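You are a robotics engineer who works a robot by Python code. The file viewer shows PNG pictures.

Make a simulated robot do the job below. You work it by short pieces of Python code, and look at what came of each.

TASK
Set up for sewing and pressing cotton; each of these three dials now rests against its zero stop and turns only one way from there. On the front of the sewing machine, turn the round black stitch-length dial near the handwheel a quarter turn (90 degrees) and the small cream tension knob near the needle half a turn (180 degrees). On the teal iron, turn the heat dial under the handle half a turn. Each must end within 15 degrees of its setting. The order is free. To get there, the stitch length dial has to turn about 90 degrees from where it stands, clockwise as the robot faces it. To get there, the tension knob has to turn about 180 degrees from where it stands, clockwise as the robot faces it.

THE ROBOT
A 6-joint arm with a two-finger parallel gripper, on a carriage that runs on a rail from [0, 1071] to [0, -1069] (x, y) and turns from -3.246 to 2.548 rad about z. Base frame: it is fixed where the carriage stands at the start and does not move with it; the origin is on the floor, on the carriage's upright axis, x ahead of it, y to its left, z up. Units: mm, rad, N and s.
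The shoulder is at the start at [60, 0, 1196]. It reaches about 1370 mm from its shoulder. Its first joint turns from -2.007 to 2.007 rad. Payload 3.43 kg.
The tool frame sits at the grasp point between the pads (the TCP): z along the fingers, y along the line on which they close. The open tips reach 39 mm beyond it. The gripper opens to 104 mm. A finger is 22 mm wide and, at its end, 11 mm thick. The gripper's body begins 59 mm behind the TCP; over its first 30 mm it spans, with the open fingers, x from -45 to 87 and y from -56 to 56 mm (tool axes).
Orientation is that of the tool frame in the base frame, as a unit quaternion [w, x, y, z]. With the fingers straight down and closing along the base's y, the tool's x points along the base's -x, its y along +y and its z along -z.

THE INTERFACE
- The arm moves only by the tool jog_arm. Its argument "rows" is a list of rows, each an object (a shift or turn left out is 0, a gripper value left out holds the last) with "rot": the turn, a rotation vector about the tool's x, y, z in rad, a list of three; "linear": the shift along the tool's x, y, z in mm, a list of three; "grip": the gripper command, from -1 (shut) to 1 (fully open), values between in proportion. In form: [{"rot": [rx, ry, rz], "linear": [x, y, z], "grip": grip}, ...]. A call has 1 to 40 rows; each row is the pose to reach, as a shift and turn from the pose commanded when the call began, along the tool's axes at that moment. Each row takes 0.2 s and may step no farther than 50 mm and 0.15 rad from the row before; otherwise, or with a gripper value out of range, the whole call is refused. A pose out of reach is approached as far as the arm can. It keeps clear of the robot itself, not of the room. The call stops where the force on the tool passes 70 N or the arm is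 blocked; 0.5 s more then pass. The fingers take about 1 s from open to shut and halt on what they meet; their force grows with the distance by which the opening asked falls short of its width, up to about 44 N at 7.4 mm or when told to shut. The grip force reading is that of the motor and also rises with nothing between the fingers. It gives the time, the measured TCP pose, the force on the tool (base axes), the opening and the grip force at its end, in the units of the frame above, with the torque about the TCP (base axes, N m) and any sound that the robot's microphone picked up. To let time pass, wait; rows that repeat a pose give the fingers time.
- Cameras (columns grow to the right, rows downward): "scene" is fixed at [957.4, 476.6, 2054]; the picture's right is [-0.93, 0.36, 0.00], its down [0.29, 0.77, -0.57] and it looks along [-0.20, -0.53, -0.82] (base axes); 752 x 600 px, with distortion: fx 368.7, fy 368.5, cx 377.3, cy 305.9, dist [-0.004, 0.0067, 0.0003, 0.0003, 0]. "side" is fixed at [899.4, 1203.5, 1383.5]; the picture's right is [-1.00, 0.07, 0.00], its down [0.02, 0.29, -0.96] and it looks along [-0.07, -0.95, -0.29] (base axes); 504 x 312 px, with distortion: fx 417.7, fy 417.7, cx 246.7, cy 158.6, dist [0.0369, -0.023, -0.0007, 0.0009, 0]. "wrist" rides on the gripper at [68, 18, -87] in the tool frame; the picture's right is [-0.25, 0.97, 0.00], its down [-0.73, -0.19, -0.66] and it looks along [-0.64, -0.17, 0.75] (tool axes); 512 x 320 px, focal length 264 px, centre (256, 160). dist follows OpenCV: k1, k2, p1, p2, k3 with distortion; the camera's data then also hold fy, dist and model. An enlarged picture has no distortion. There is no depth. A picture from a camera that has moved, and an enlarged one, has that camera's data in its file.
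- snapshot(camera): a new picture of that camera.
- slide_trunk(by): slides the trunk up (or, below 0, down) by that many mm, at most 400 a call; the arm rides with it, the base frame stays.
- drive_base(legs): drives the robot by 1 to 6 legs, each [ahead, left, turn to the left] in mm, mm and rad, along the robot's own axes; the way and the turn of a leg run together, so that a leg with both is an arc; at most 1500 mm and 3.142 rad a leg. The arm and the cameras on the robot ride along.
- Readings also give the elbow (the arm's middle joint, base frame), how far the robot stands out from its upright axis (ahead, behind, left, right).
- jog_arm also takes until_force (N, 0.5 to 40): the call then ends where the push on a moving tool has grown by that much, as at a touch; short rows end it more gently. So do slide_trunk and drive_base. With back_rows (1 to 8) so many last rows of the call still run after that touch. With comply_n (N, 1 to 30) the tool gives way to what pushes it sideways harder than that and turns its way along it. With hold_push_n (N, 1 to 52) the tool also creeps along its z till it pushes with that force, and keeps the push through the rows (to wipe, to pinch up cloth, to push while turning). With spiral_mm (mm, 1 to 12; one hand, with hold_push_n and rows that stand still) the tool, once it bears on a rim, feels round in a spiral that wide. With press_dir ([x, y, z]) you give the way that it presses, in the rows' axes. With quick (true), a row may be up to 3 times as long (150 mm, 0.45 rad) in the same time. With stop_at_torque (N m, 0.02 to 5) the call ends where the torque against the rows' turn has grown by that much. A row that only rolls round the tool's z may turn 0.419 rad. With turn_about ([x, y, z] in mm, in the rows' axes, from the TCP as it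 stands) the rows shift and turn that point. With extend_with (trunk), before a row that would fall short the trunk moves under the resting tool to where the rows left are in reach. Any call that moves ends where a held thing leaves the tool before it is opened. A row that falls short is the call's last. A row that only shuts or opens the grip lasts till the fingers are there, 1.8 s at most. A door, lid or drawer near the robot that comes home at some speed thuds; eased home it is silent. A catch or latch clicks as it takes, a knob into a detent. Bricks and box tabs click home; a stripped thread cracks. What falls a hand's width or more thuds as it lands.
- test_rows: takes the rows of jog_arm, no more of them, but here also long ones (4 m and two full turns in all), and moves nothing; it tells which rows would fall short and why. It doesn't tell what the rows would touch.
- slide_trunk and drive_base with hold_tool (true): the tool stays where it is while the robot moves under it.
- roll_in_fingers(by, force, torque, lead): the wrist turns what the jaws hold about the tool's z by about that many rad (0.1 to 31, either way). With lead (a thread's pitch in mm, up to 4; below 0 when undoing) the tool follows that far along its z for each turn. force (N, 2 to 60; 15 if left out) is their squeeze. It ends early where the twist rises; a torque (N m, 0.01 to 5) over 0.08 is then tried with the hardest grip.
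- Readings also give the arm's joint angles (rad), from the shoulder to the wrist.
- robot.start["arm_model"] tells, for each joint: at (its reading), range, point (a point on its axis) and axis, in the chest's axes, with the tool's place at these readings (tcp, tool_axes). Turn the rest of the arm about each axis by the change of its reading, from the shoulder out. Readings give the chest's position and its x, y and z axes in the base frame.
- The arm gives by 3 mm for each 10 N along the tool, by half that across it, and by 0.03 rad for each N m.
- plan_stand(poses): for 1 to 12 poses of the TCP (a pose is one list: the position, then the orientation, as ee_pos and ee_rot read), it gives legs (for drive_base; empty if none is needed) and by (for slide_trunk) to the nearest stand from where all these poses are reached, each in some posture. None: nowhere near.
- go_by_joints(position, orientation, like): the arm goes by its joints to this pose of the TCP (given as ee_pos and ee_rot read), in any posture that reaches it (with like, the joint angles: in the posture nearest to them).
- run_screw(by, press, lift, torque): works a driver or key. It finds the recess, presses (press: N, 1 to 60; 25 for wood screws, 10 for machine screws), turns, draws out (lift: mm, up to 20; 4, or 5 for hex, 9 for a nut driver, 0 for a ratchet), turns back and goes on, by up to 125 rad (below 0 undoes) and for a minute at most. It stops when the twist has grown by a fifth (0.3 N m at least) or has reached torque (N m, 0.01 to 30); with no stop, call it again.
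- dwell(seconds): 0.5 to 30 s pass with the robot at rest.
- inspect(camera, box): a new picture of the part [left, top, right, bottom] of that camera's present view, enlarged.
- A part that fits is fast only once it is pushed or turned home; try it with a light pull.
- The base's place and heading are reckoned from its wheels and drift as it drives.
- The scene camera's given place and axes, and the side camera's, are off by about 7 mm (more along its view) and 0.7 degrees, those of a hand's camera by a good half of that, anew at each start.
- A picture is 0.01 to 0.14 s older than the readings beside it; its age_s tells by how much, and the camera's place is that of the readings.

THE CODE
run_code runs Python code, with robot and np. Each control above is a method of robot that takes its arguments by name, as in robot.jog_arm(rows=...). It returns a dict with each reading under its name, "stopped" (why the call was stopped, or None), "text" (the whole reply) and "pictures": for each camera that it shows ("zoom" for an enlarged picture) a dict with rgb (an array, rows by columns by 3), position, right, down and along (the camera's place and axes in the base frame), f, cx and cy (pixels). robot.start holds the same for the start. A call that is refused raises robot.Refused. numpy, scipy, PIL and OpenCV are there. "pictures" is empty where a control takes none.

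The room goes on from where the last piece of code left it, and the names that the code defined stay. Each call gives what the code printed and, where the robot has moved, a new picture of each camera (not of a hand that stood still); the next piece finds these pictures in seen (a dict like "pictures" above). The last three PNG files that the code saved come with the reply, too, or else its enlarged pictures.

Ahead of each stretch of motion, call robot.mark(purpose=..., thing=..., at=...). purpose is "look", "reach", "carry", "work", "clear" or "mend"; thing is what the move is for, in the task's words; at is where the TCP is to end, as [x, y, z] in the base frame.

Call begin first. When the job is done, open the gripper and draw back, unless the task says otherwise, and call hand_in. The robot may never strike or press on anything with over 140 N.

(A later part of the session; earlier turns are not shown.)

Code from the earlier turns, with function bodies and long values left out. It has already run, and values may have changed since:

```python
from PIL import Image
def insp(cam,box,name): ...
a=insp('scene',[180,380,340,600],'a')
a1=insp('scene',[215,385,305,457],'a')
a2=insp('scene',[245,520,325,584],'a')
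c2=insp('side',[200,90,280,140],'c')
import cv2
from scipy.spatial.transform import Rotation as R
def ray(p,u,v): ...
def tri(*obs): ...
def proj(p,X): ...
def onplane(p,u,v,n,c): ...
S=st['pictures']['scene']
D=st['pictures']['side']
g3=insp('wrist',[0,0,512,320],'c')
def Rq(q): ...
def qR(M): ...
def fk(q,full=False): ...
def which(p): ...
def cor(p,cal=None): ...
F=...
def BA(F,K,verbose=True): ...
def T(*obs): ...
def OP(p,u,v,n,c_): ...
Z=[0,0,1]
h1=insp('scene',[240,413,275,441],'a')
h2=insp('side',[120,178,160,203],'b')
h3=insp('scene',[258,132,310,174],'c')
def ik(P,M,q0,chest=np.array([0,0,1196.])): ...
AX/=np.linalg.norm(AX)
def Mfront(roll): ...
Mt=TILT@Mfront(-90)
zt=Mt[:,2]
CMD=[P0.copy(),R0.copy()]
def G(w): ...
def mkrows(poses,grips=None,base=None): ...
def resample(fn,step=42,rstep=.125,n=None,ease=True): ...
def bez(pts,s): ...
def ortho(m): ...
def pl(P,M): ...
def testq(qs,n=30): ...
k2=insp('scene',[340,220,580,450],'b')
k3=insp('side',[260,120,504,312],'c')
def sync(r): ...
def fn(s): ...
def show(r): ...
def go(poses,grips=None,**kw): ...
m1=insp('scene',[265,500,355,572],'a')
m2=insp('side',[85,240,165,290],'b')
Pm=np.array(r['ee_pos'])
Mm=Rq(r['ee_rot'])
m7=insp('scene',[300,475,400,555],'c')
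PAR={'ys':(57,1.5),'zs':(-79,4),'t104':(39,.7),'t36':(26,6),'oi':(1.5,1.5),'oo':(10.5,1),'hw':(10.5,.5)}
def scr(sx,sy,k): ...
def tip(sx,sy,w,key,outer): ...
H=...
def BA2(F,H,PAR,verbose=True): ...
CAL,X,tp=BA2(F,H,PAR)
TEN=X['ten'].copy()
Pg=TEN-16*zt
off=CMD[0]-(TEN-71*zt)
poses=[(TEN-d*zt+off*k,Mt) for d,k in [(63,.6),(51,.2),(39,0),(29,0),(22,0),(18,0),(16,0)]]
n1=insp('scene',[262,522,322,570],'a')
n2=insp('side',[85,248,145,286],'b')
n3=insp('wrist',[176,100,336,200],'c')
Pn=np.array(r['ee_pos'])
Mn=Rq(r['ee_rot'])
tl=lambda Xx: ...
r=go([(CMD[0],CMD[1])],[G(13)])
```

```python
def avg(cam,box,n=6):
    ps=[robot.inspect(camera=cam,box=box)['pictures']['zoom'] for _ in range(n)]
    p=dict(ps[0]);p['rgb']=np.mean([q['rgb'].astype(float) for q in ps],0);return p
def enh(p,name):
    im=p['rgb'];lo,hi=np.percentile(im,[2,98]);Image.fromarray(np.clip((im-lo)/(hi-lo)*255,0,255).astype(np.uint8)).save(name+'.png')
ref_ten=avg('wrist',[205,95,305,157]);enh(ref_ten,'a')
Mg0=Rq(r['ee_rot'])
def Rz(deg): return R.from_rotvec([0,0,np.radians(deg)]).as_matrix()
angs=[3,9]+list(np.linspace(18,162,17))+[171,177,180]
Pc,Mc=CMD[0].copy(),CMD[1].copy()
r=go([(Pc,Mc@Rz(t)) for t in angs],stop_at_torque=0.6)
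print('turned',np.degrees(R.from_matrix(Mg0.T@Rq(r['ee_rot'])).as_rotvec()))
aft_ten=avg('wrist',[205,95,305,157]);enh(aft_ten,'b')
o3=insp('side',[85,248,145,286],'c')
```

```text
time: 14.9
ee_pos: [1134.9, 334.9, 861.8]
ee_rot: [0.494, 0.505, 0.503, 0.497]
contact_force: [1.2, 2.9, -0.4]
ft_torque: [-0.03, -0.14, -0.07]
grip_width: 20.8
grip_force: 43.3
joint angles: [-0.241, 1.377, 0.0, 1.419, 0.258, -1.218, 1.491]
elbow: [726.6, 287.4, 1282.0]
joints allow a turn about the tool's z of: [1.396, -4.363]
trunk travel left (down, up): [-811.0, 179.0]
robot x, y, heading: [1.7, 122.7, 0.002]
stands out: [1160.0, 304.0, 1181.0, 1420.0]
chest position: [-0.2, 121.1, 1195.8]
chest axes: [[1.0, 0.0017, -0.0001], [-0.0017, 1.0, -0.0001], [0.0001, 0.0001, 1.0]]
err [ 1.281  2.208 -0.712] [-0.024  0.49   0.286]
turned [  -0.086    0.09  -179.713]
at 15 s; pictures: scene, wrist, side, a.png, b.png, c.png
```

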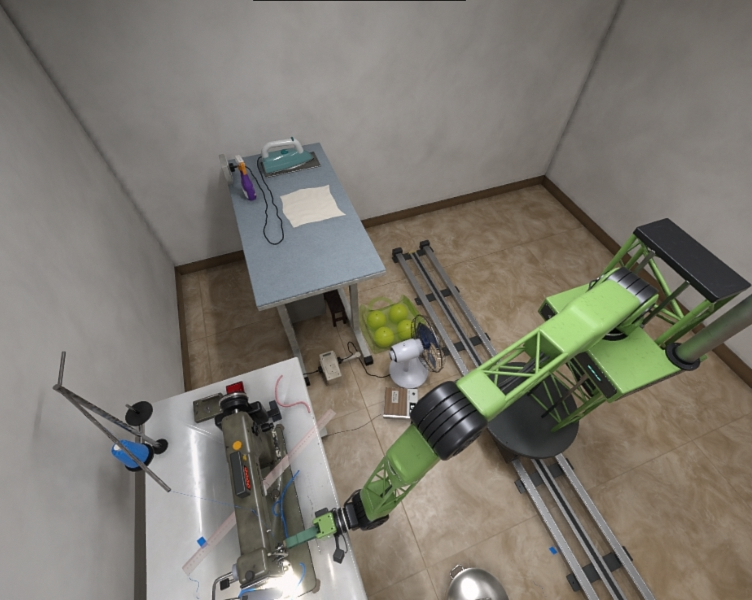

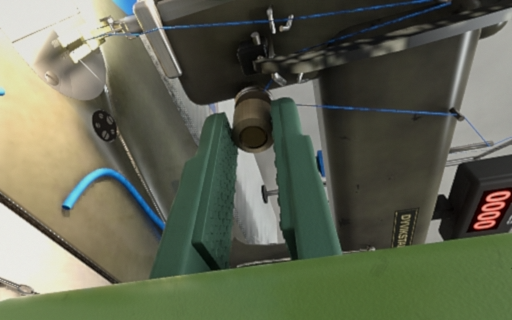

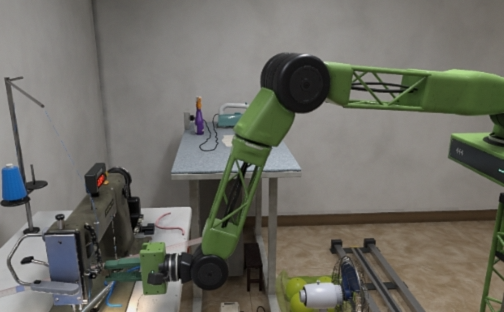

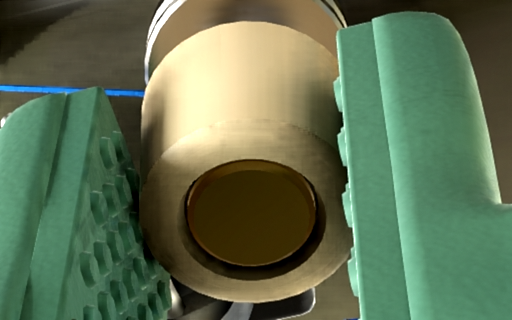

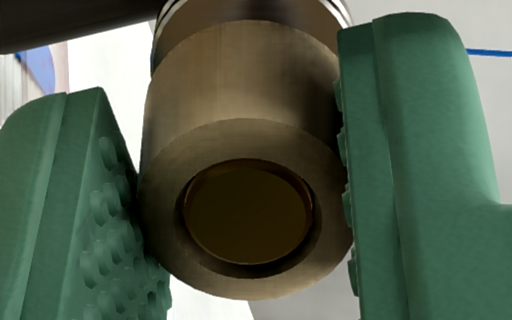

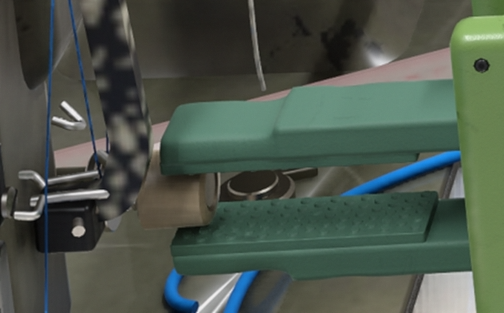

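```python
from scipy.ndimage import gaussian_filter as gf
def hp(p):
    g=np.log(p['rgb'].mean(2)+5);return gf(g,1.0)-gf(g,5)
A_,B_=hp(ref_ten),hp(aft_ten)
im=np.hstack([A_[:,130:360],B_[:,130:360]])
Image.fromarray(np.clip(128+im*4000,0,255).astype(np.uint8)).resize((1150,800),Image.BICUBIC).save('a.png')
for (y0,y1,x0,x1) in [(50,105,195,290),(128,150,210,285)]:
    res_=cv2.matchTemplate(B_[y0-6:y1+6,x0-40:x1+40].astype(np.float32),A_[y0:y1,x0:x1].astype(np.float32),cv2.TM_CCOEFF_NORMED)
    i=np.unravel_index(res_.argmax(),res_.shape);print(i[0]-6,i[1]-40,res_.max(),np.round(res_[i[0],::4],2))
```

```text
-6 14 0.26364464 [-0.02  0.    0.03 -0.03 -0.05 -0.11 -0.1   0.05  0.03 -0.19 -0.   -0.17 -0.13  0.21  0.11 -0.16 -0.12 -0.13  0.06  0.12  0.12]
-6 -2 0.34517112 [ 0.01 -0.01 -0.02  0.02  0.01  0.01  0.04  0.09  0.22  0.32  0.33  0.24  0.15  0.04 -0.05 -0.05  0.05  0.19  0.12 -0.15 -0.33]
at 15 s; pictures: a.png
```

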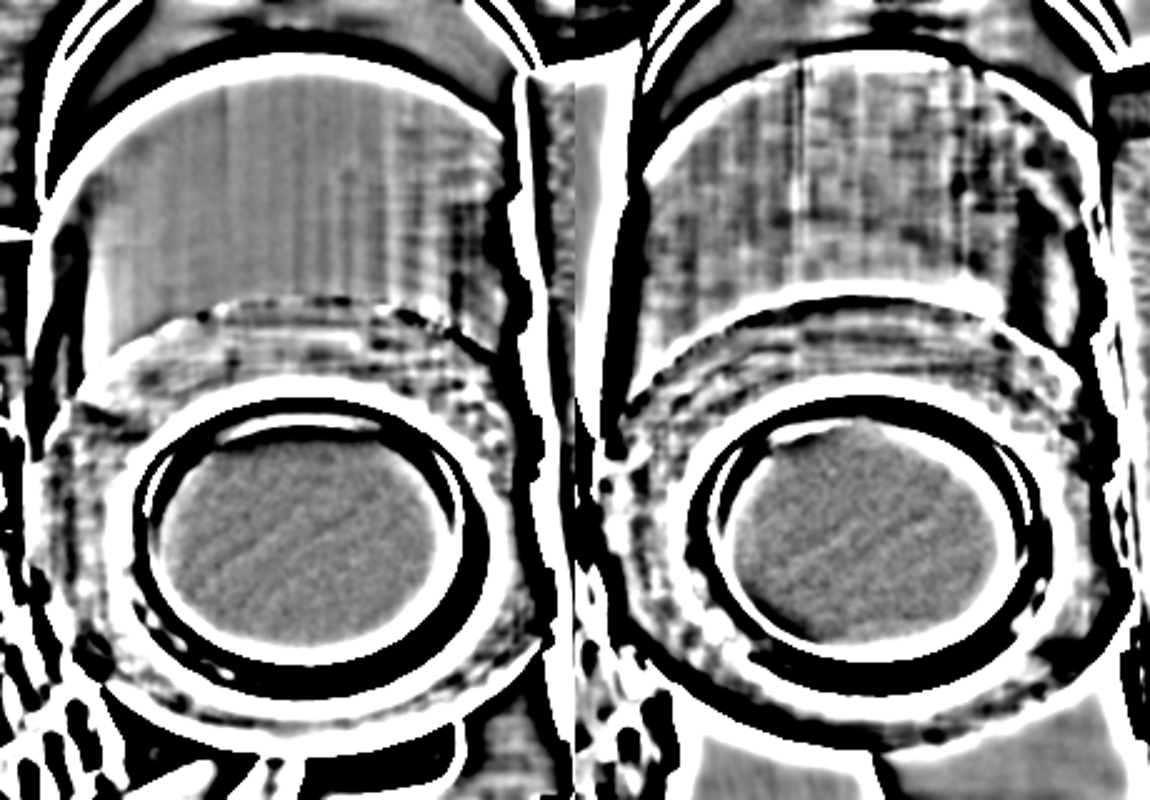

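```python
from scipy.ndimage import map_coordinates, rotate
def rect(p,C,ex,ey,half,n=121):
    g=np.linspace(-half,half,n);U,V=np.meshgrid(g,g)
    Xs=C+U[...,None]*ex+V[...,None]*ey
    uv=proj(cor(p),Xs.reshape(-1,3))
    im=np.asarray(p['rgb'],float)
    return np.stack([map_coordinates(im[...,k],[uv[:,1],uv[:,0]],order=1).reshape(n,n) for k in range(3)],-1)
Mg1=Rq(r['ee_rot'])
def face(p,M_,uv):
    C=OP(p,*uv,AX,(TEN+2*AX)@AX);g=np.log(rect(p,C,M_[:,0],M_[:,1],5).mean(2)+5)
    yy,xx=np.mgrid[-60:61,-60:61];m=(np.hypot(xx,yy)<52).astype(float)
    return (gf(g*m,1.5)/(gf(m,1.5)+1e-6)-gf(g*m,5)/(gf(m,5)+1e-6))*(np.hypot(xx,yy)<45)
fa,fb=face(ref_ten,Mg0,(252,217)),face(aft_ten,Mg1,(247,216))
sc=[]
for t in range(-180,180):
    ra=rotate(fa,t,reshape=False,order=1)[30:91,30:91].astype(np.float32)
    sc.append((round(float(cv2.matchTemplate(fb[24:97,24:97].astype(np.float32),ra,cv2.TM_CCOEFF_NORMED).max()),2),t))
print(sorted(sc)[::-1][:10],max(s for s in sc if abs(s[1])>90))
Image.fromarray(np.clip(128+np.hstack([fa,fb])*12000,0,255).astype(np.uint8)).resize((968,484),Image.BICUBIC).save('a.png')
```

```text
[(0.32, 179), (0.32, -5), (0.32, -6), (0.31, 178), (0.31, 177), (0.31, -3), (0.31, -4), (0.31, -7), (0.31, -180), (0.3, 176)] (0.32, 179)
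at 15 s; pictures: a.png
```

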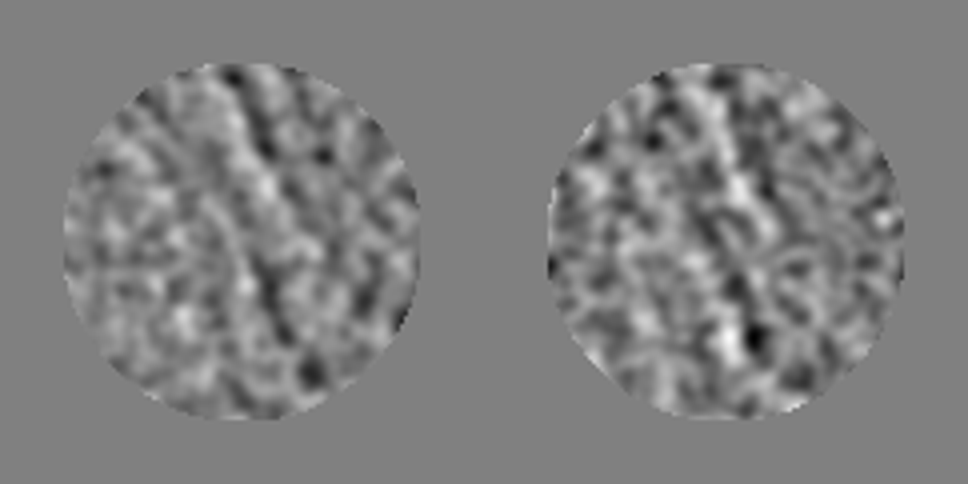

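```python
STI=T((h1,367,325),(h2,91,167))[0];print(STI,X['stitch'])
STI=(STI+X['stitch'])/2
robot.mark(purpose='clear',thing='tension knob',at=[float(v) for v in CMD[0]-30*zt])
Ms=Mfront(60);Pe=STI-50*AX
Pa,Ma=CMD[0].copy(),CMD[1].copy()
def slerp(A,B,s): return A@R.from_rotvec(R.from_matrix(A.T@B).as_rotvec()*s).as_matrix()
sm=lambda s:(lambda u:u*u*(3-2*u))(float(np.clip(s,0,1)))
def fn(s): return bez([Pa,Pa-60*zt,Pa-85*zt,Pe-50*AX,Pe],s),slerp(Ma,Ms,sm((s-.25)/.65))
poses=resample(fn,step=36)
for p,m in poses: print(p)
grips=[G(w) for w in np.interp(np.arange(len(poses)),[2,6],[32,58])]
print(robot.test_rows(rows=mkrows(poses+[(STI-18*AX,Mfront(t)) for t in (60,90,120,155)]))['text'])
r=go([(Pa,Ma)],[G(32)])
robot.mark(purpose='reach',thing='stitch-length dial',at=[float(v) for v in STI-18*AX])
r=go(poses,grips)
s1=insp('scene',[240,395,320,459],'a')
s2=insp('side',[120,165,200,215],'b')
s3=insp('wrist',[150,30,360,190],'c')
```

```text
[1166.08    25.74   939.972] [1165.843   26.09   940.102]
[1122.492  332.641  862.74 ]
[1100.817  328.567  864.174]
[1080.483  305.882  870.224]
[1072.323  276.176  877.796]
[1069.107  245.516  885.517]
[1068.466  214.683  893.24 ]
[1069.575  183.854  900.937]
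[1072.127  153.101  908.598]
[1076.093  122.488  916.211]
[1081.71    92.117  923.753]
[1089.741   62.269  931.154]
[1098.816   40.898  936.443]
[1108.619   28.888  939.406]
[1115.963   26.29   940.037]
every row is in reach
time: 15.5
ee_pos: [1133.8, 332.9, 862.5]
ee_rot: [0.494, 0.506, 0.502, 0.498]
contact_force: [-0.6, 0.1, 0.8]
mean force: [-0.21, 0.84, -0.41]
ft_torque: [0.01, -0.02, -0.03]
grip_width: 32.3
grip_force: 0.0
joint angles: [-0.241, 1.377, 0.0, 1.419, 0.257, -1.22, 1.492]
elbow: [726.6, 287.4, 1282.0]
joints allow a turn about the tool's z of: [1.396, -4.363]
trunk travel left (down, up): [-811.0, 179.0]
robot x, y, heading: [1.7, 122.7, 0.002]
stands out: [1161.0, 305.0, 1181.0, 1420.0]
chest position: [-0.4, 120.9, 1195.8]
chest axes: [[1.0, 0.0014, 0.0001], [-0.0014, 1.0, 0.0], [-0.0001, 0.0, 1.0]]
err [ 0.181  0.208 -0.012] [-0.082  0.434  0.459]
time: 18.7
ee_pos: [1116.0, 25.5, 940.2]
ee_rot: [0.614, 0.354, 0.611, 0.353]
contact_force: [0.9, -0.3, 0.3]
ft_torque: [0.03, 0.01, 0.0]
grip_width: 57.7
grip_force: 0.0
joint angles: [0.113, 1.255, 0.0, 1.592, -0.113, -1.279, 1.08]
elbow: [723.8, 45.7, 1365.6]
joints allow a turn about the tool's z of: [1.92, -4.014]
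trunk travel left (down, up): [-811.0, 179.0]
robot x, y, heading: [1.7, 122.7, 0.002]
stands out: [1149.0, 305.0, 1181.0, 1420.0]
chest position: [-0.3, 120.9, 1195.8]
chest axes: [[1.0, 0.0015, 0.0], [-0.0015, 1.0, 0.0], [0.0, 0.0, 1.0]]
err [ 0.037 -0.79   0.163] [-0.266  0.121 -0.017]
at 19 s; pictures: scene, wrist, side, a.png, b.png, c.png
```

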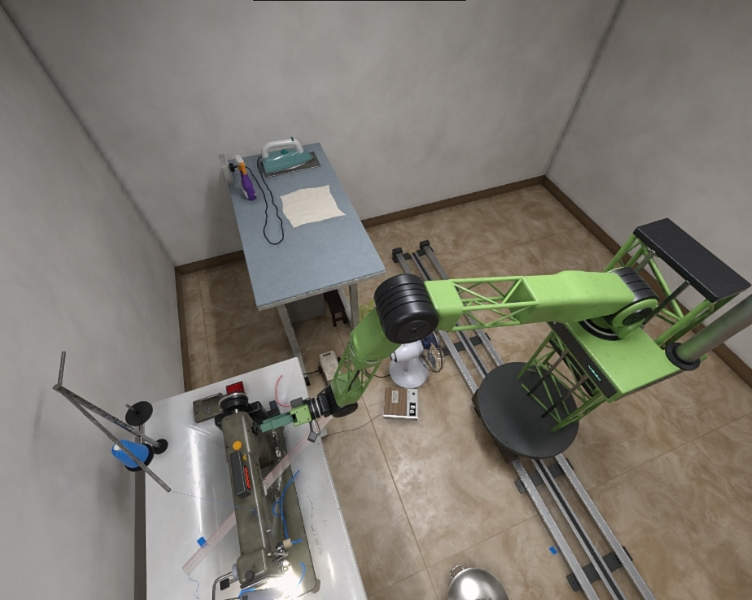

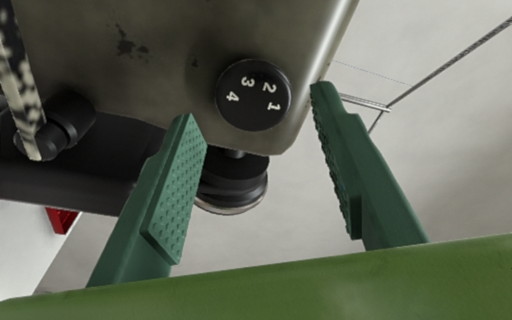

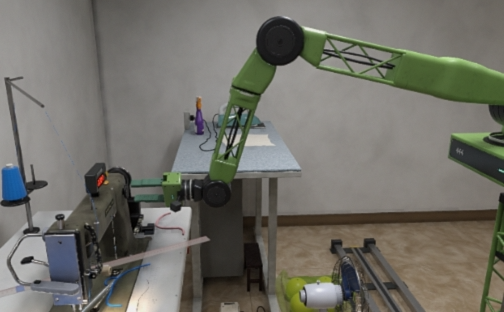

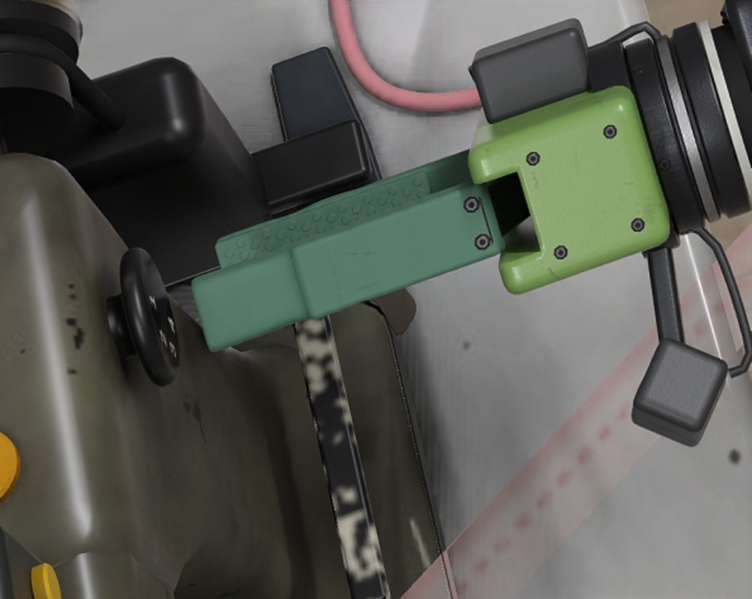

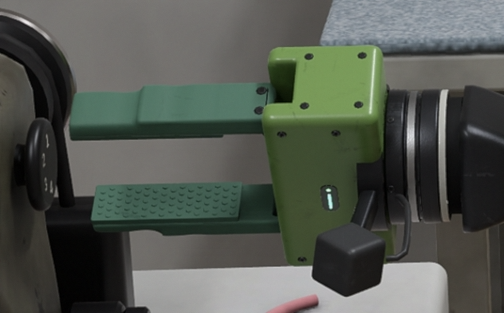

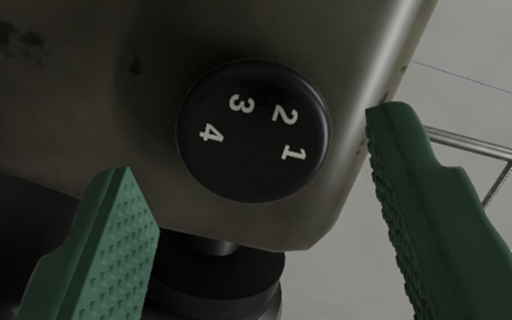

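```python
Ps=np.array(r['ee_pos']);Mss=Rq(r['ee_rot']);pose2=(Ps,Mss)
PAR['t58']=(31,4)
H+=[(s1,(533,158),pose2,scr(-1,1,0),.6),(s1,(610,131),pose2,scr(-1,1,1),.6),(s1,(561,252),pose2,scr(1,1,0),.6),(s1,(637,225),pose2,scr(1,1,1),.6),
(s2,(309,56),pose2,scr(-1,1,0),.6),(s2,(362,55),pose2,scr(-1,1,1),.6),(s2,(304,106),pose2,scr(1,1,0),.6),(s2,(358,104),pose2,scr(1,1,1),.6),
(s3,(365,110),pose2,tip(1,1,57.7,'t58',0),.7),(s3,(128,166),pose2,tip(1,-1,57.7,'t58',0),.7),(s3,(160,229),pose2,tip(-1,-1,57.7,'t58',0),.7),
(s2,(70,139),pose2,tip(1,1,57.7,'t58',0),1),(s2,(95,186),pose2,tip(-1,-1,57.7,'t58',0),1)]
F['n1']=[(h1,355,302),(h2,92,119),(s3,293,153)]
F['n2']=[(h1,373,362),(h2,86,158),(s3,285,114)]
F['n3']=[(h1,389,383),(h2,89,206),(s3,242,103)]
F['n4']=[(h1,386,341),(h2,101,211),(s3,211,134)]
CAL,X,tp=BA2(F,H,PAR,False);print(CAL,tp)
for n in ['ten','stitch','n1','n2','n3','n4','idial','pl1','pl2','pl3']: print(n,X[n],T(*F[n])[1])
xf=np.mean([X[n][0] for n in ['n1','n2','n3','n4']])
def circ(P):
    P=np.array(P);s=np.linalg.lstsq(np.c_[2*P,np.ones(len(P))],(P**2).sum(1),rcond=None)[0];return s[:2],np.sqrt(s[2]+s[:2]@s[:2])
print(circ([X[n][1:] for n in ['n1','n2','n3','n4']]))
for dx in (4,5,6): print(dx,circ([OP(s3,u,v,[1,0,0],xf+dx)[1:] for u,v in [(175,131),(252,57),(332,129),(254,202)]]))
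print([OP(h2,u,v,[0,1,0],26) for u,v in [(79,72),(82,260),(35,124),(37,209)]],[OP(h1,u,v,Z,940) for u,v in [(322,212),(378,445),(280,296),(305,402)]])
```

```text
[[-11.137  -3.018   9.818   0.012   0.011  -0.005]
 [ -1.842   3.219  -0.79    0.01    0.003   0.001]
 [  1.401  -0.627   1.878   0.008   0.     -0.001]] {'ys': np.float64(56.0), 'zs': np.float64(-78.32), 't104': np.float64(39.47), 't36': np.float64(26.58), 'oi': np.float64(0.55), 'oo': np.float64(10.53), 'hw': np.float64(10.39), 't58': np.float64(32.83)}
ten [1149.243  332.706  862.598] [0.2, 0.3, 0.6, 0.3, 0.3]
stitch [1164.695   26.433  940.13 ] [0.3, 0.3]
n1 [1164.      25.81   951.759] [0.3, 0.2, 0.4]
n2 [1163.88    36.142  946.068] [0.4, 0.0, 0.5]
n3 [1163.925   36.415  934.305] [0.3, 0.2, 0.2]
n4 [1163.812   25.868  928.635] [0.0, 0.2, 0.1]
idial [  760.989 -1413.31    913.154] [0.0, 0.0]
pl1 [  895.847 -1343.228   828.223] [0.3, 0.3]
pl2 [  588.996 -1338.646   830.308] [0.3, 0.3]
pl3 [  588.492 -1486.682   829.841] [0.3, 0.3]
(array([ 26.316, 940.148]), np.float64(11.570698883329584))
4 (array([ 26.161, 940.226]), np.float64(21.788285408330072))
5 (array([ 25.653, 940.356]), np.float64(21.951885734879692))
6 (array([ 25.145, 940.487]), np.float64(22.11548606143685))
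[array([1166.029,   26.   ,  963.812]), array([1169.095,   26.   ,  916.547]), array([1177.211,   26.   ,  951.129]), array([1178.497,   26.   ,  929.769])] [array([1168.699,    1.476,  940.   ]), array([1166.791,   49.092,  940.   ]), array([1179.006,   14.698,  940.   ]), array([1178.111,   36.28 ,  940.   ])]
at 19 s; pictures: none, as the robot has not moved
```

```python
STI=np.array([1163.9,26.1,940.15])
Pg=STI-20.5*AX+[0,.3,0]
Pa=CMD[0].copy()
poses=[(Pa+(Pg-Pa)*s,Ms) for s in (.25,.55,.8,.95,1)]
robot.mark(purpose='reach',thing='stitch-length dial',at=[float(v) for v in Pg])
r=go(poses+[(Pg,Ms)],[None]*5+[G(38)])
t1=insp('wrist',[170,60,340,200],'a')
t2=insp('side',[115,172,170,206],'b')
```

```text
time: 20.9
ee_pos: [1144.8, 25.1, 939.8]
ee_rot: [0.614, 0.354, 0.611, 0.353]
contact_force: [0.5, -0.2, -0.6]
ft_torque: [-0.01, 0.03, 0.08]
grip_width: 43.6
grip_force: 26.0
joint angles: [0.11, 1.272, 0.0, 1.517, -0.11, -1.222, 1.086]
elbow: [728.8, 48.6, 1357.4]
joints allow a turn about the tool's z of: [1.92, -4.014]
trunk travel left (down, up): [-811.0, 179.0]
robot x, y, heading: [1.7, 122.7, 0.002]
stands out: [1174.0, 305.0, 1181.0, 1420.0]
chest position: [-0.3, 120.9, 1195.8]
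chest axes: [[1.0, 0.0015, 0.0], [-0.0015, 1.0, 0.0], [0.0, 0.0, 1.0]]
err [ 1.399 -1.454 -0.35 ] [-0.266  0.121 -0.017]
at 21 s; pictures: scene, wrist, side, a.png, b.png
```

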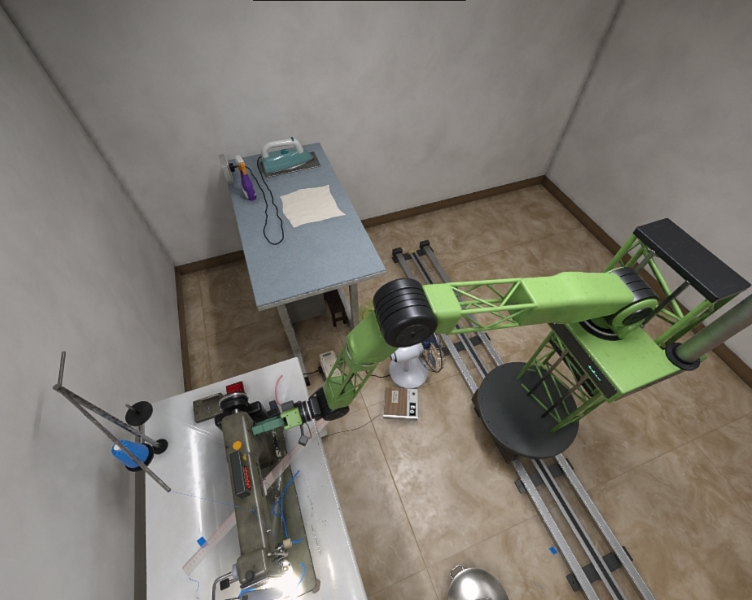

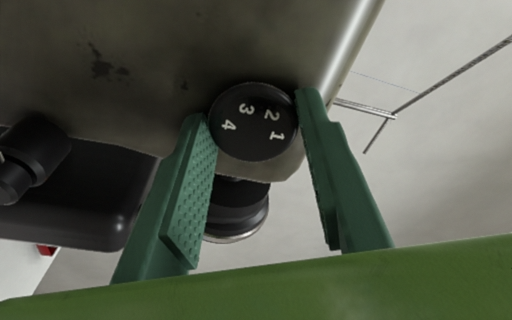

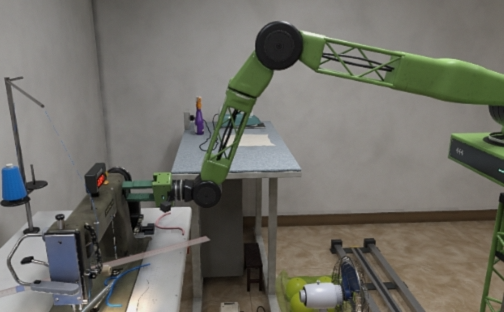

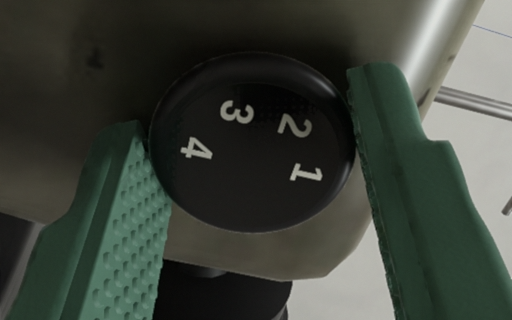

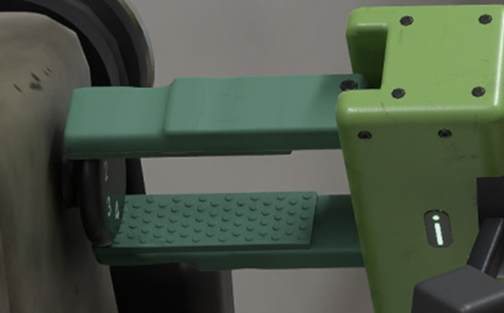

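```python
robot.mark(purpose='work',thing='stitch-length dial',at=[float(v) for v in Pg])
angs=[3,9]+list(np.linspace(18,72,7))+[81,87,90]
Pc,Mc=CMD[0].copy(),CMD[1].copy()
r=go([(Pc,Mc@Rz(t)) for t in angs],stop_at_torque=0.8)
t3=insp('wrist',[170,60,340,200],'a')
t4=insp('side',[115,172,170,206],'b')
t5=insp('scene',[250,125,330,189],'c')
```

```text
time: 23.6
ee_pos: [1144.8, 25.0, 940.0]
ee_rot: [0.184, 0.683, 0.183, 0.683]
contact_force: [1.0, -0.7, 2.2]
ft_torque: [0.01, 0.14, 0.11]
grip_width: 43.6
grip_force: 25.9
joint angles: [0.11, 1.271, 0.0, 1.517, -0.113, -1.218, 2.656]
elbow: [728.8, 48.6, 1357.4]
joints allow a turn about the tool's z of: [0.349, -5.585]
trunk travel left (down, up): [-811.0, 179.0]
robot x, y, heading: [1.7, 122.7, 0.002]
stands out: [1174.0, 305.0, 1181.0, 1420.0]
chest position: [-0.4, 120.9, 1195.9]
chest axes: [[1.0, 0.0015, 0.0001], [-0.0015, 1.0, 0.0], [-0.0001, 0.0, 1.0]]
err [ 1.399 -1.554 -0.15 ] [ 0.294  0.194 -0.077]
at 24 s; pictures: scene, wrist, side, a.png, b.png, c.png
```

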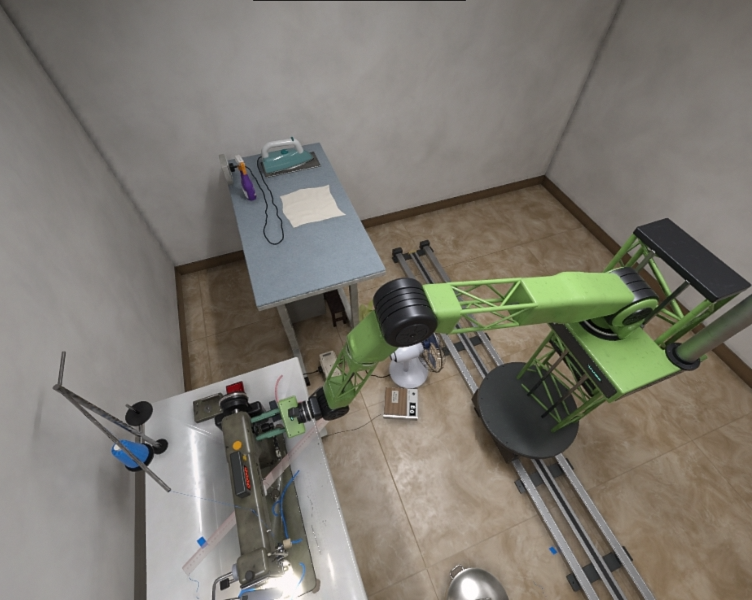

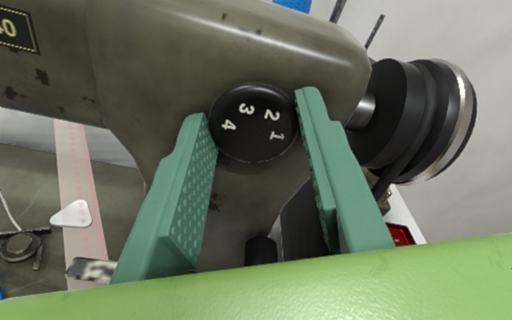

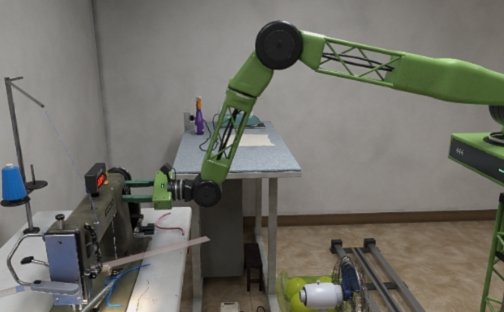

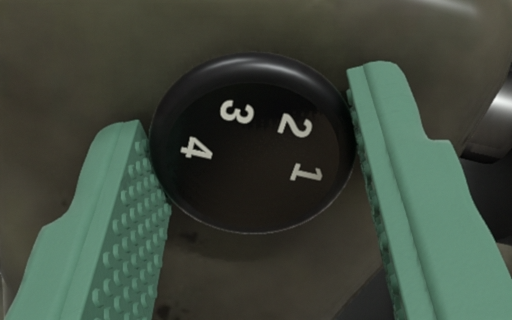

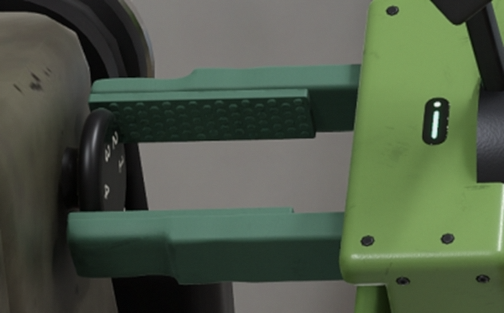

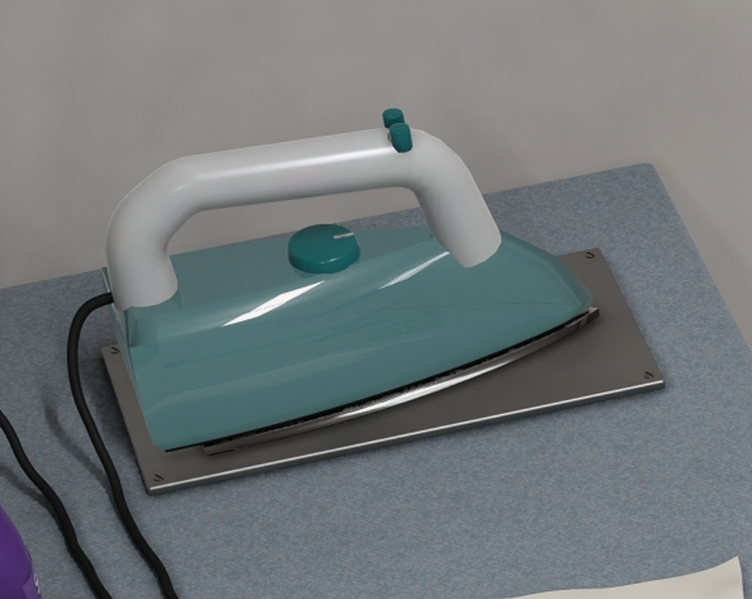

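```python
ID=X['idial'].copy();Y=[0,1,0]
im=Image.fromarray(c2['rgb']).crop((100,60,400,250)).resize((1200,760),Image.BICUBIC);im.save('a.png')
for nm,uv in [('dial L',(216,146)),('dial R',(256,146)),('dial base',(216,150)),('handle top',(236,80)),('handle bottom',(236,111)),('rear inner',(151,140)),('rear outer',(116,140)),('rear in up',(160,114)),('front inner',(296,140)),('front outer',(333,140)),('front in up',(290,116))]:
    print(nm,OP(c2,*uv,Y,ID[1])-ID)
print('scene dial',[OP(h3,u,v,Y,ID[1])-ID for u,v in [(329,275),(329,292),(437,268),(437,286)]])
print('handle scene',[OP(h3,u,v,Y,ID[1])-ID for u,v in [(340,115),(350,200)]])
print('mark',[OP(h3,u,v,Z,ID[2])-ID for u,v in [(398,262),(427,257)]])
print('bottle',OP(S,250,197,Z,822),'table',OP(S,384,270,Z,822),OP(t5,652,163,Z,822))
print('fan',T((k2,231,323),(k3,204,264)),T((k2,272,248),(k3,248,222)))
print('fan front',OP(k3,285,290,Y,-400),OP(k2,338,355,Z,300),OP(k2,325,315,Z,300))
for zz in (150,200,250): print(zz,circ([OP(k2,u,v,Z,zz)[:2] for u,v in [(393,410),(480,323),(643,470),(560,553),(450,520)]]))
print('wall',OP(S,366,229,Z,0),OP(S,505,193,Z,0))
```

```text
dial L [20.348 -0.    -4.846]
dial R [-20.207  -0.     -5.392]
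dial base [20.381 -0.    -8.937]
handle top [-0.323 -0.    61.917]
handle bottom [-0.133 -0.    30.55 ]
rear inner [85.953 -0.     2.157]
rear outer [121.203  -0.      2.626]
rear in up [76.501 -0.    28.463]
front inner [-60.853  -0.      0.206]
front outer [-98.515  -0.     -0.294]
front in up [-54.759  -0.     24.783]
scene dial [array([19.424,  0.   ,  1.812]), array([20.783,  0.   , -4.86 ]), array([-20.778,   0.   ,  -3.82 ]), array([-19.441,   0.   , -10.949])]
handle scene [array([ 3.044,  0.   , 62.165]), array([ 5.922,  0.   , 29.276])]
mark [array([-7.14 , -2.612,  0.   ]), array([-18.153,  -2.143,   0.   ])]
bottle [ 1002.387 -1215.493   822.   ] table [ 540.004 -513.674  822.   ] [  528.745 -1579.872   822.   ]
fan (array([ 464.88 , -378.811,  341.433]), [0.9, 0.9]) (array([ 324.361, -481.265,  402.77 ]), [6.7, 6.7])
fan front [ 225.331 -400.     232.989] [ 276.898 -253.327  300.   ] [ 259.248 -347.075  300.   ]
150 (array([-54.245, -22.764]), np.float64(259.33342893411407))
200 (array([-27.392,  -9.911]), np.float64(252.50041775185252))
250 (array([-0.539,  2.943]), np.float64(245.66740656959098))
wall [  229.893 -1623.177     0.   ] [-1070.841 -1627.639    -0.   ]
at 24 s; pictures: a.png
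```

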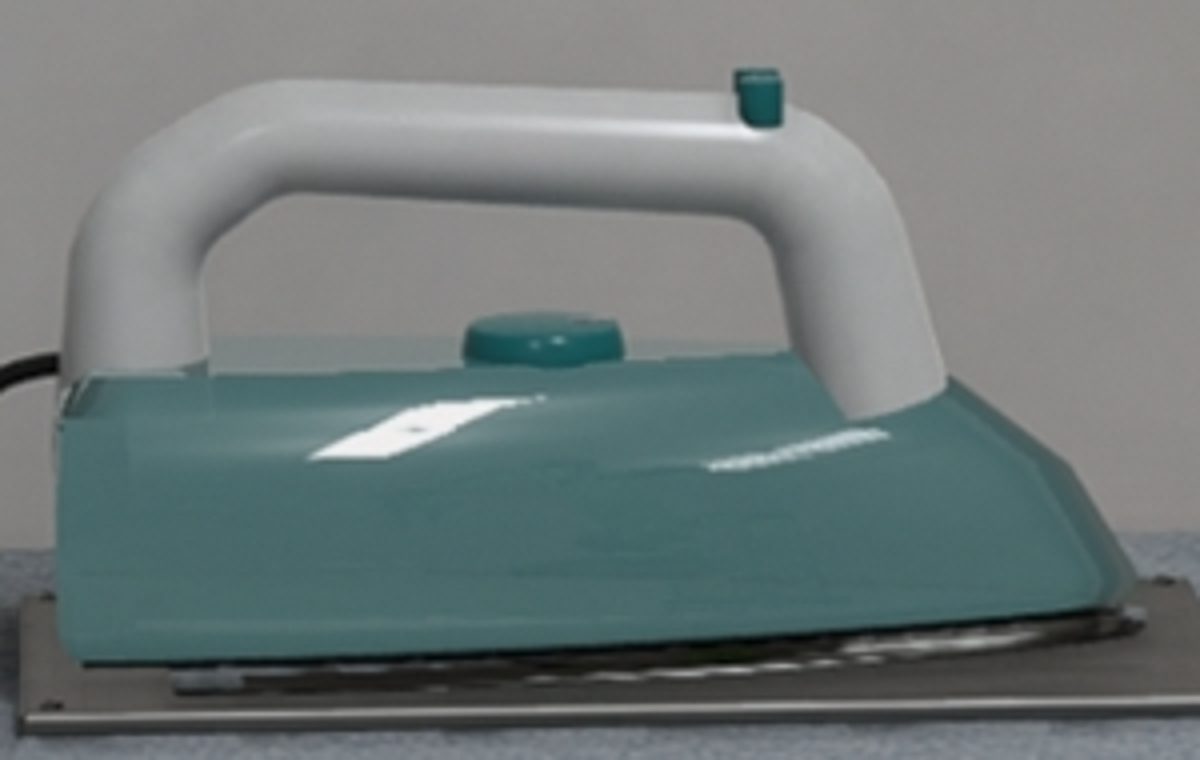

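```python
u1=insp('scene',[355,280,495,392],'a')
u2=insp('side',[270,230,402,312],'b')
u3=insp('scene',[450,340,620,476],'c')
print([OP(k2,u,v,Z,70) for u,v in [(238,285),(216,243),(158,260),(178,303)]])
for zz in (0,100,150): print(zz,[OP(k2,u,v,Z,zz) for u,v in [(228,193),(270,240)]])
for zz in (80,150,200): print(zz,[OP(k2,u,v,Z,zz) for u,v in [(379,420),(468,571)]])
```

```text
[array([ 326.243, -603.686,   70.   ]), array([ 328.007, -735.943,   70.   ]), array([ 481.736, -739.635,   70.   ]), array([ 481.018, -608.073,   70.   ])]
0 [array([ 211.754, -916.706,    0.   ]), array([ 170.589, -737.754,   -0.   ])]
100 [array([ 248.536, -849.224,  100.   ]), array([ 209.381, -679.012,  100.   ])]
150 [array([ 266.926, -815.484,  150.   ]), array([ 228.777, -649.641,  150.   ])]
80 [array([ 179.32 , -168.267,   80.   ]), array([168.829, 183.462,  80.   ])]
150 [array([ 207.268, -145.735,  150.   ]), array([197.15, 193.48, 150.  ])]
200 [array([ 227.231, -129.641,  200.   ]), array([217.379, 200.636, 200.   ])]
at 24 s; pictures: a.png, b.png, c.png
```

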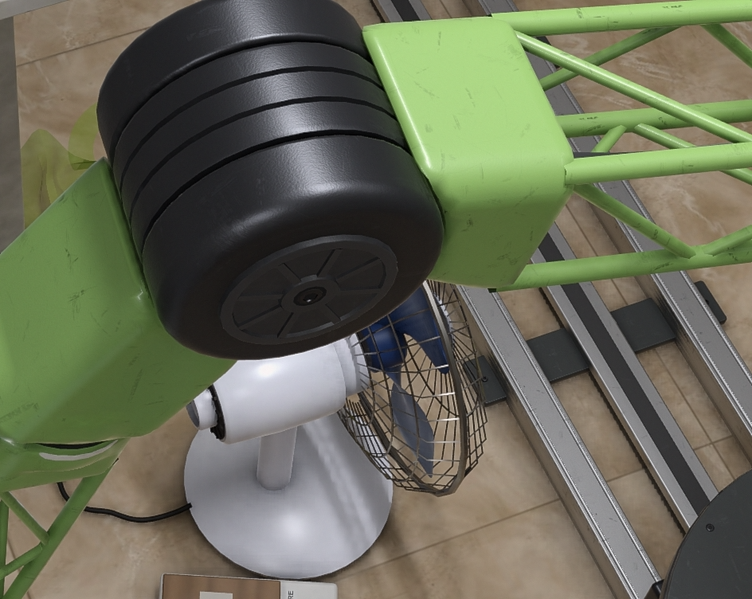

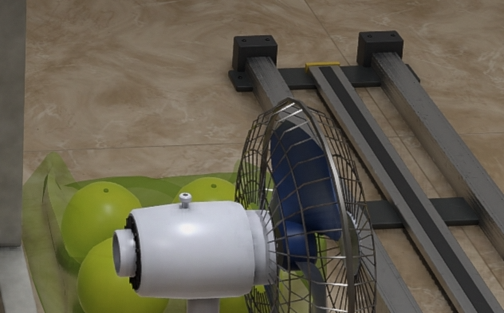

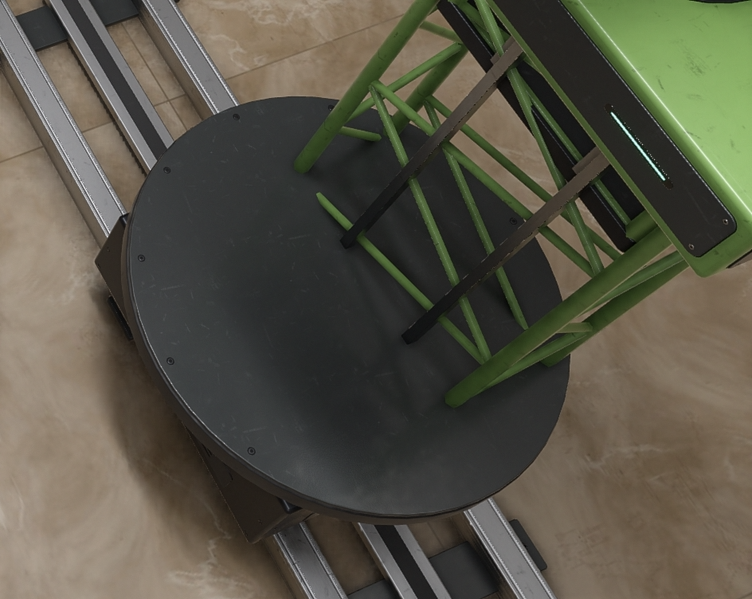

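```python
print('motor rear',T((u1,194,412),(u2,118,253)),'hub',T((k2,285,322),(u2,297,240)))
print('rim top',OP(u2,291,100,Y,-380))
print('base',circ([OP(u1,u,v,Z,10)[:2] for u,v in [(184,480),(290,578),(392,490),(215,548),(365,548)]]))
for yy in (-380,-330,-290,-250,-230): print(yy,OP(u2,377,270,Y,yy),OP(u2,352,240,Y,yy),OP(u2,350,290,Y,yy))
for zz in (200,250,290,330): print(zz,OP(u1,485,430,Z,zz),OP(u1,475,360,Z,zz),OP(u1,468,430,Z,zz),OP(u1,443,494,Z,zz))
for zz in (230,250,270): print(zz,circ([OP(u3,u,v,Z,zz)[:2] for u,v in [(128,250),(280,96),(570,360),(400,515),(230,452),(170,143)]]))
Image.fromarray(k2['rgb']).crop((170,220,400,450)).resize((920,920),Image.BICUBIC).save('a.png')
u4=insp('side',[325,250,385,312],'b')
Image.fromarray(g3['rgb']).crop((60,0,280,90)).resize((1100,450),Image.BICUBIC).save('c.png')
```

```text
motor rear (array([ 546.479, -357.905,  287.954]), [0.1, 0.1]) hub (array([ 337.396, -367.476,  287.281]), [3.1, 3.1])
rim top [ 349.454 -380.     463.082]
base (array([ 414.285, -371.295]), np.float64(117.47122405821919))
-380 [ 229.98  -380.     233.126] [ 263.61  -380.     275.658] [ 260.593 -380.     207.305]
-330 [ 251.159 -330.     269.324] [ 283.728 -330.     310.515] [ 280.806 -330.     244.318]
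-290 [ 268.101 -290.     298.283] [ 299.822 -290.     338.4  ] [ 296.976 -290.     273.928]
-250 [ 285.044 -250.     327.241] [ 315.916 -250.     366.285] [ 313.146 -250.     303.539]
-230 [ 293.516 -230.     341.721] [ 323.963 -230.     380.228] [ 321.231 -230.     318.344]
200 [ 249.359 -272.002  200.   ] [ 221.147 -350.124  200.   ] [ 265.997 -278.303  200.   ] [ 323.056 -222.224  200.   ]
250 [ 268.723 -252.056  250.   ] [ 241.274 -328.064  250.   ] [ 284.91  -258.186  250.   ] [ 340.425 -203.625  250.   ]
290 [ 284.214 -236.099  290.   ] [ 257.376 -310.415  290.   ] [ 300.041 -242.093  290.   ] [ 354.321 -188.746  290.   ]
330 [ 299.705 -220.142  330.   ] [ 273.478 -292.767  330.   ] [ 315.172 -225.999  330.   ] [ 368.216 -173.866  330.   ]
230 (array([-15.412, 118.916]), np.float64(249.49045994100425))
250 (array([ -4.625, 122.725]), np.float64(246.7452636301098))
270 (array([  6.162, 126.534]), np.float64(244.0000673192154))
at 24 s; pictures: a.png, b.png, c.png
```

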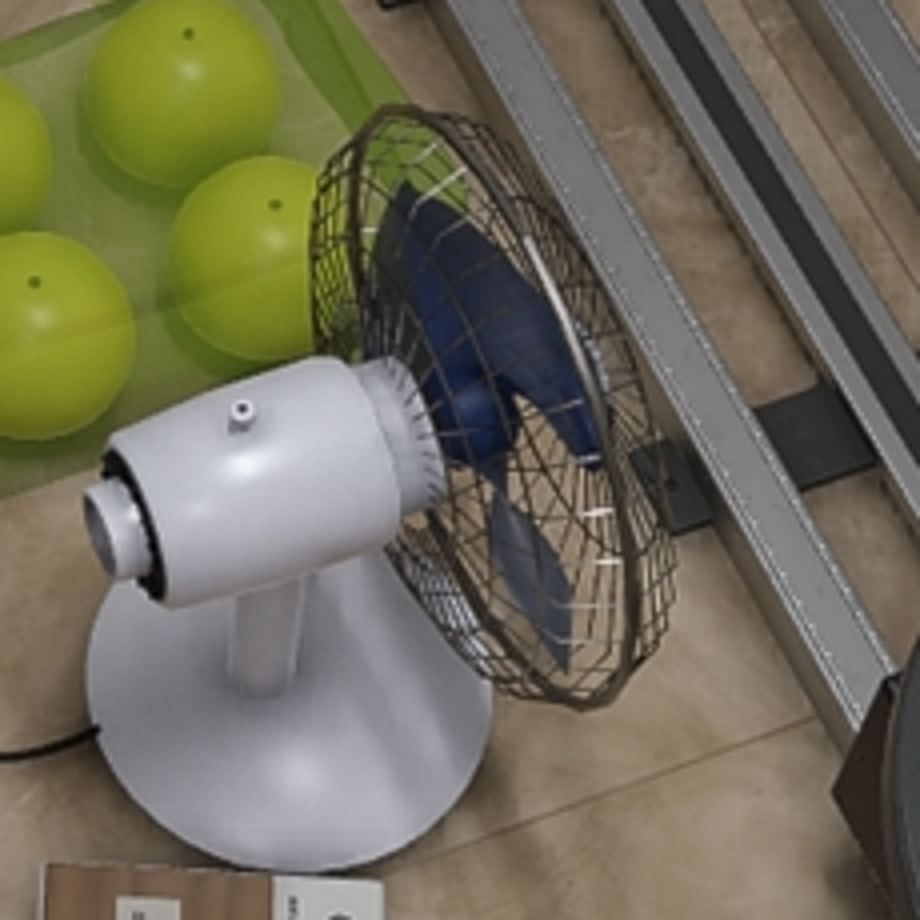

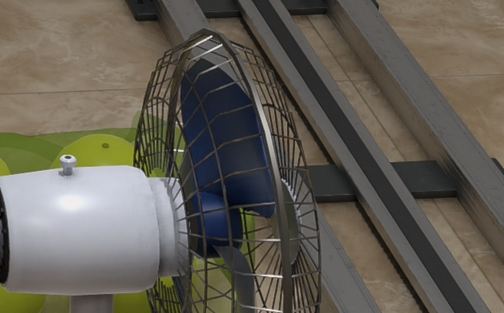

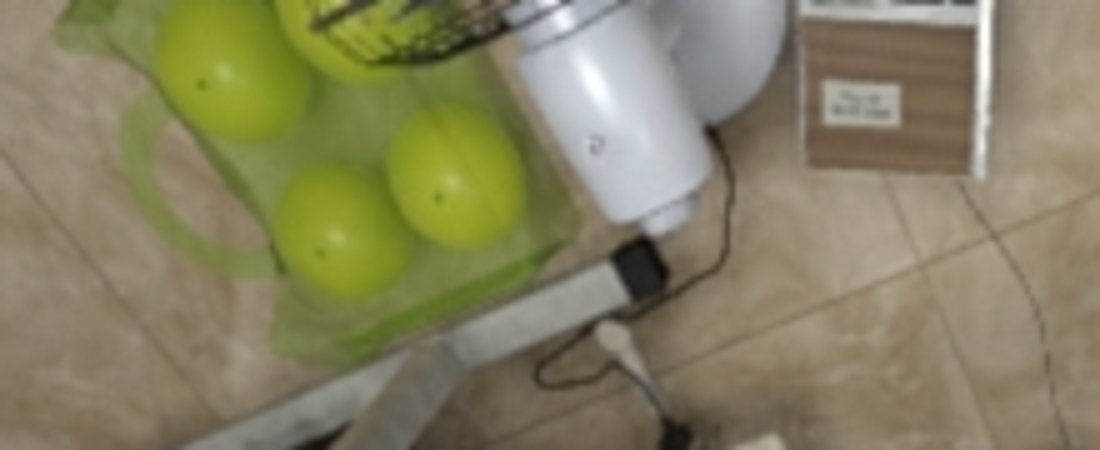

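```python
print('badge',T((k2,320,311),(u4,293,205)))
v1=insp('scene',[210,140,295,208],'a')
v2=insp('side',[165,90,245,140],'b')
Image.fromarray(D['rgb']).crop((165,85,285,160)).resize((960,600),Image.BICUBIC).save('c.png')
```

```text
badge (array([ 267.979, -357.831,  303.671]), [1.7, 1.7])
at 24 s; pictures: a.png, b.png, c.png
```

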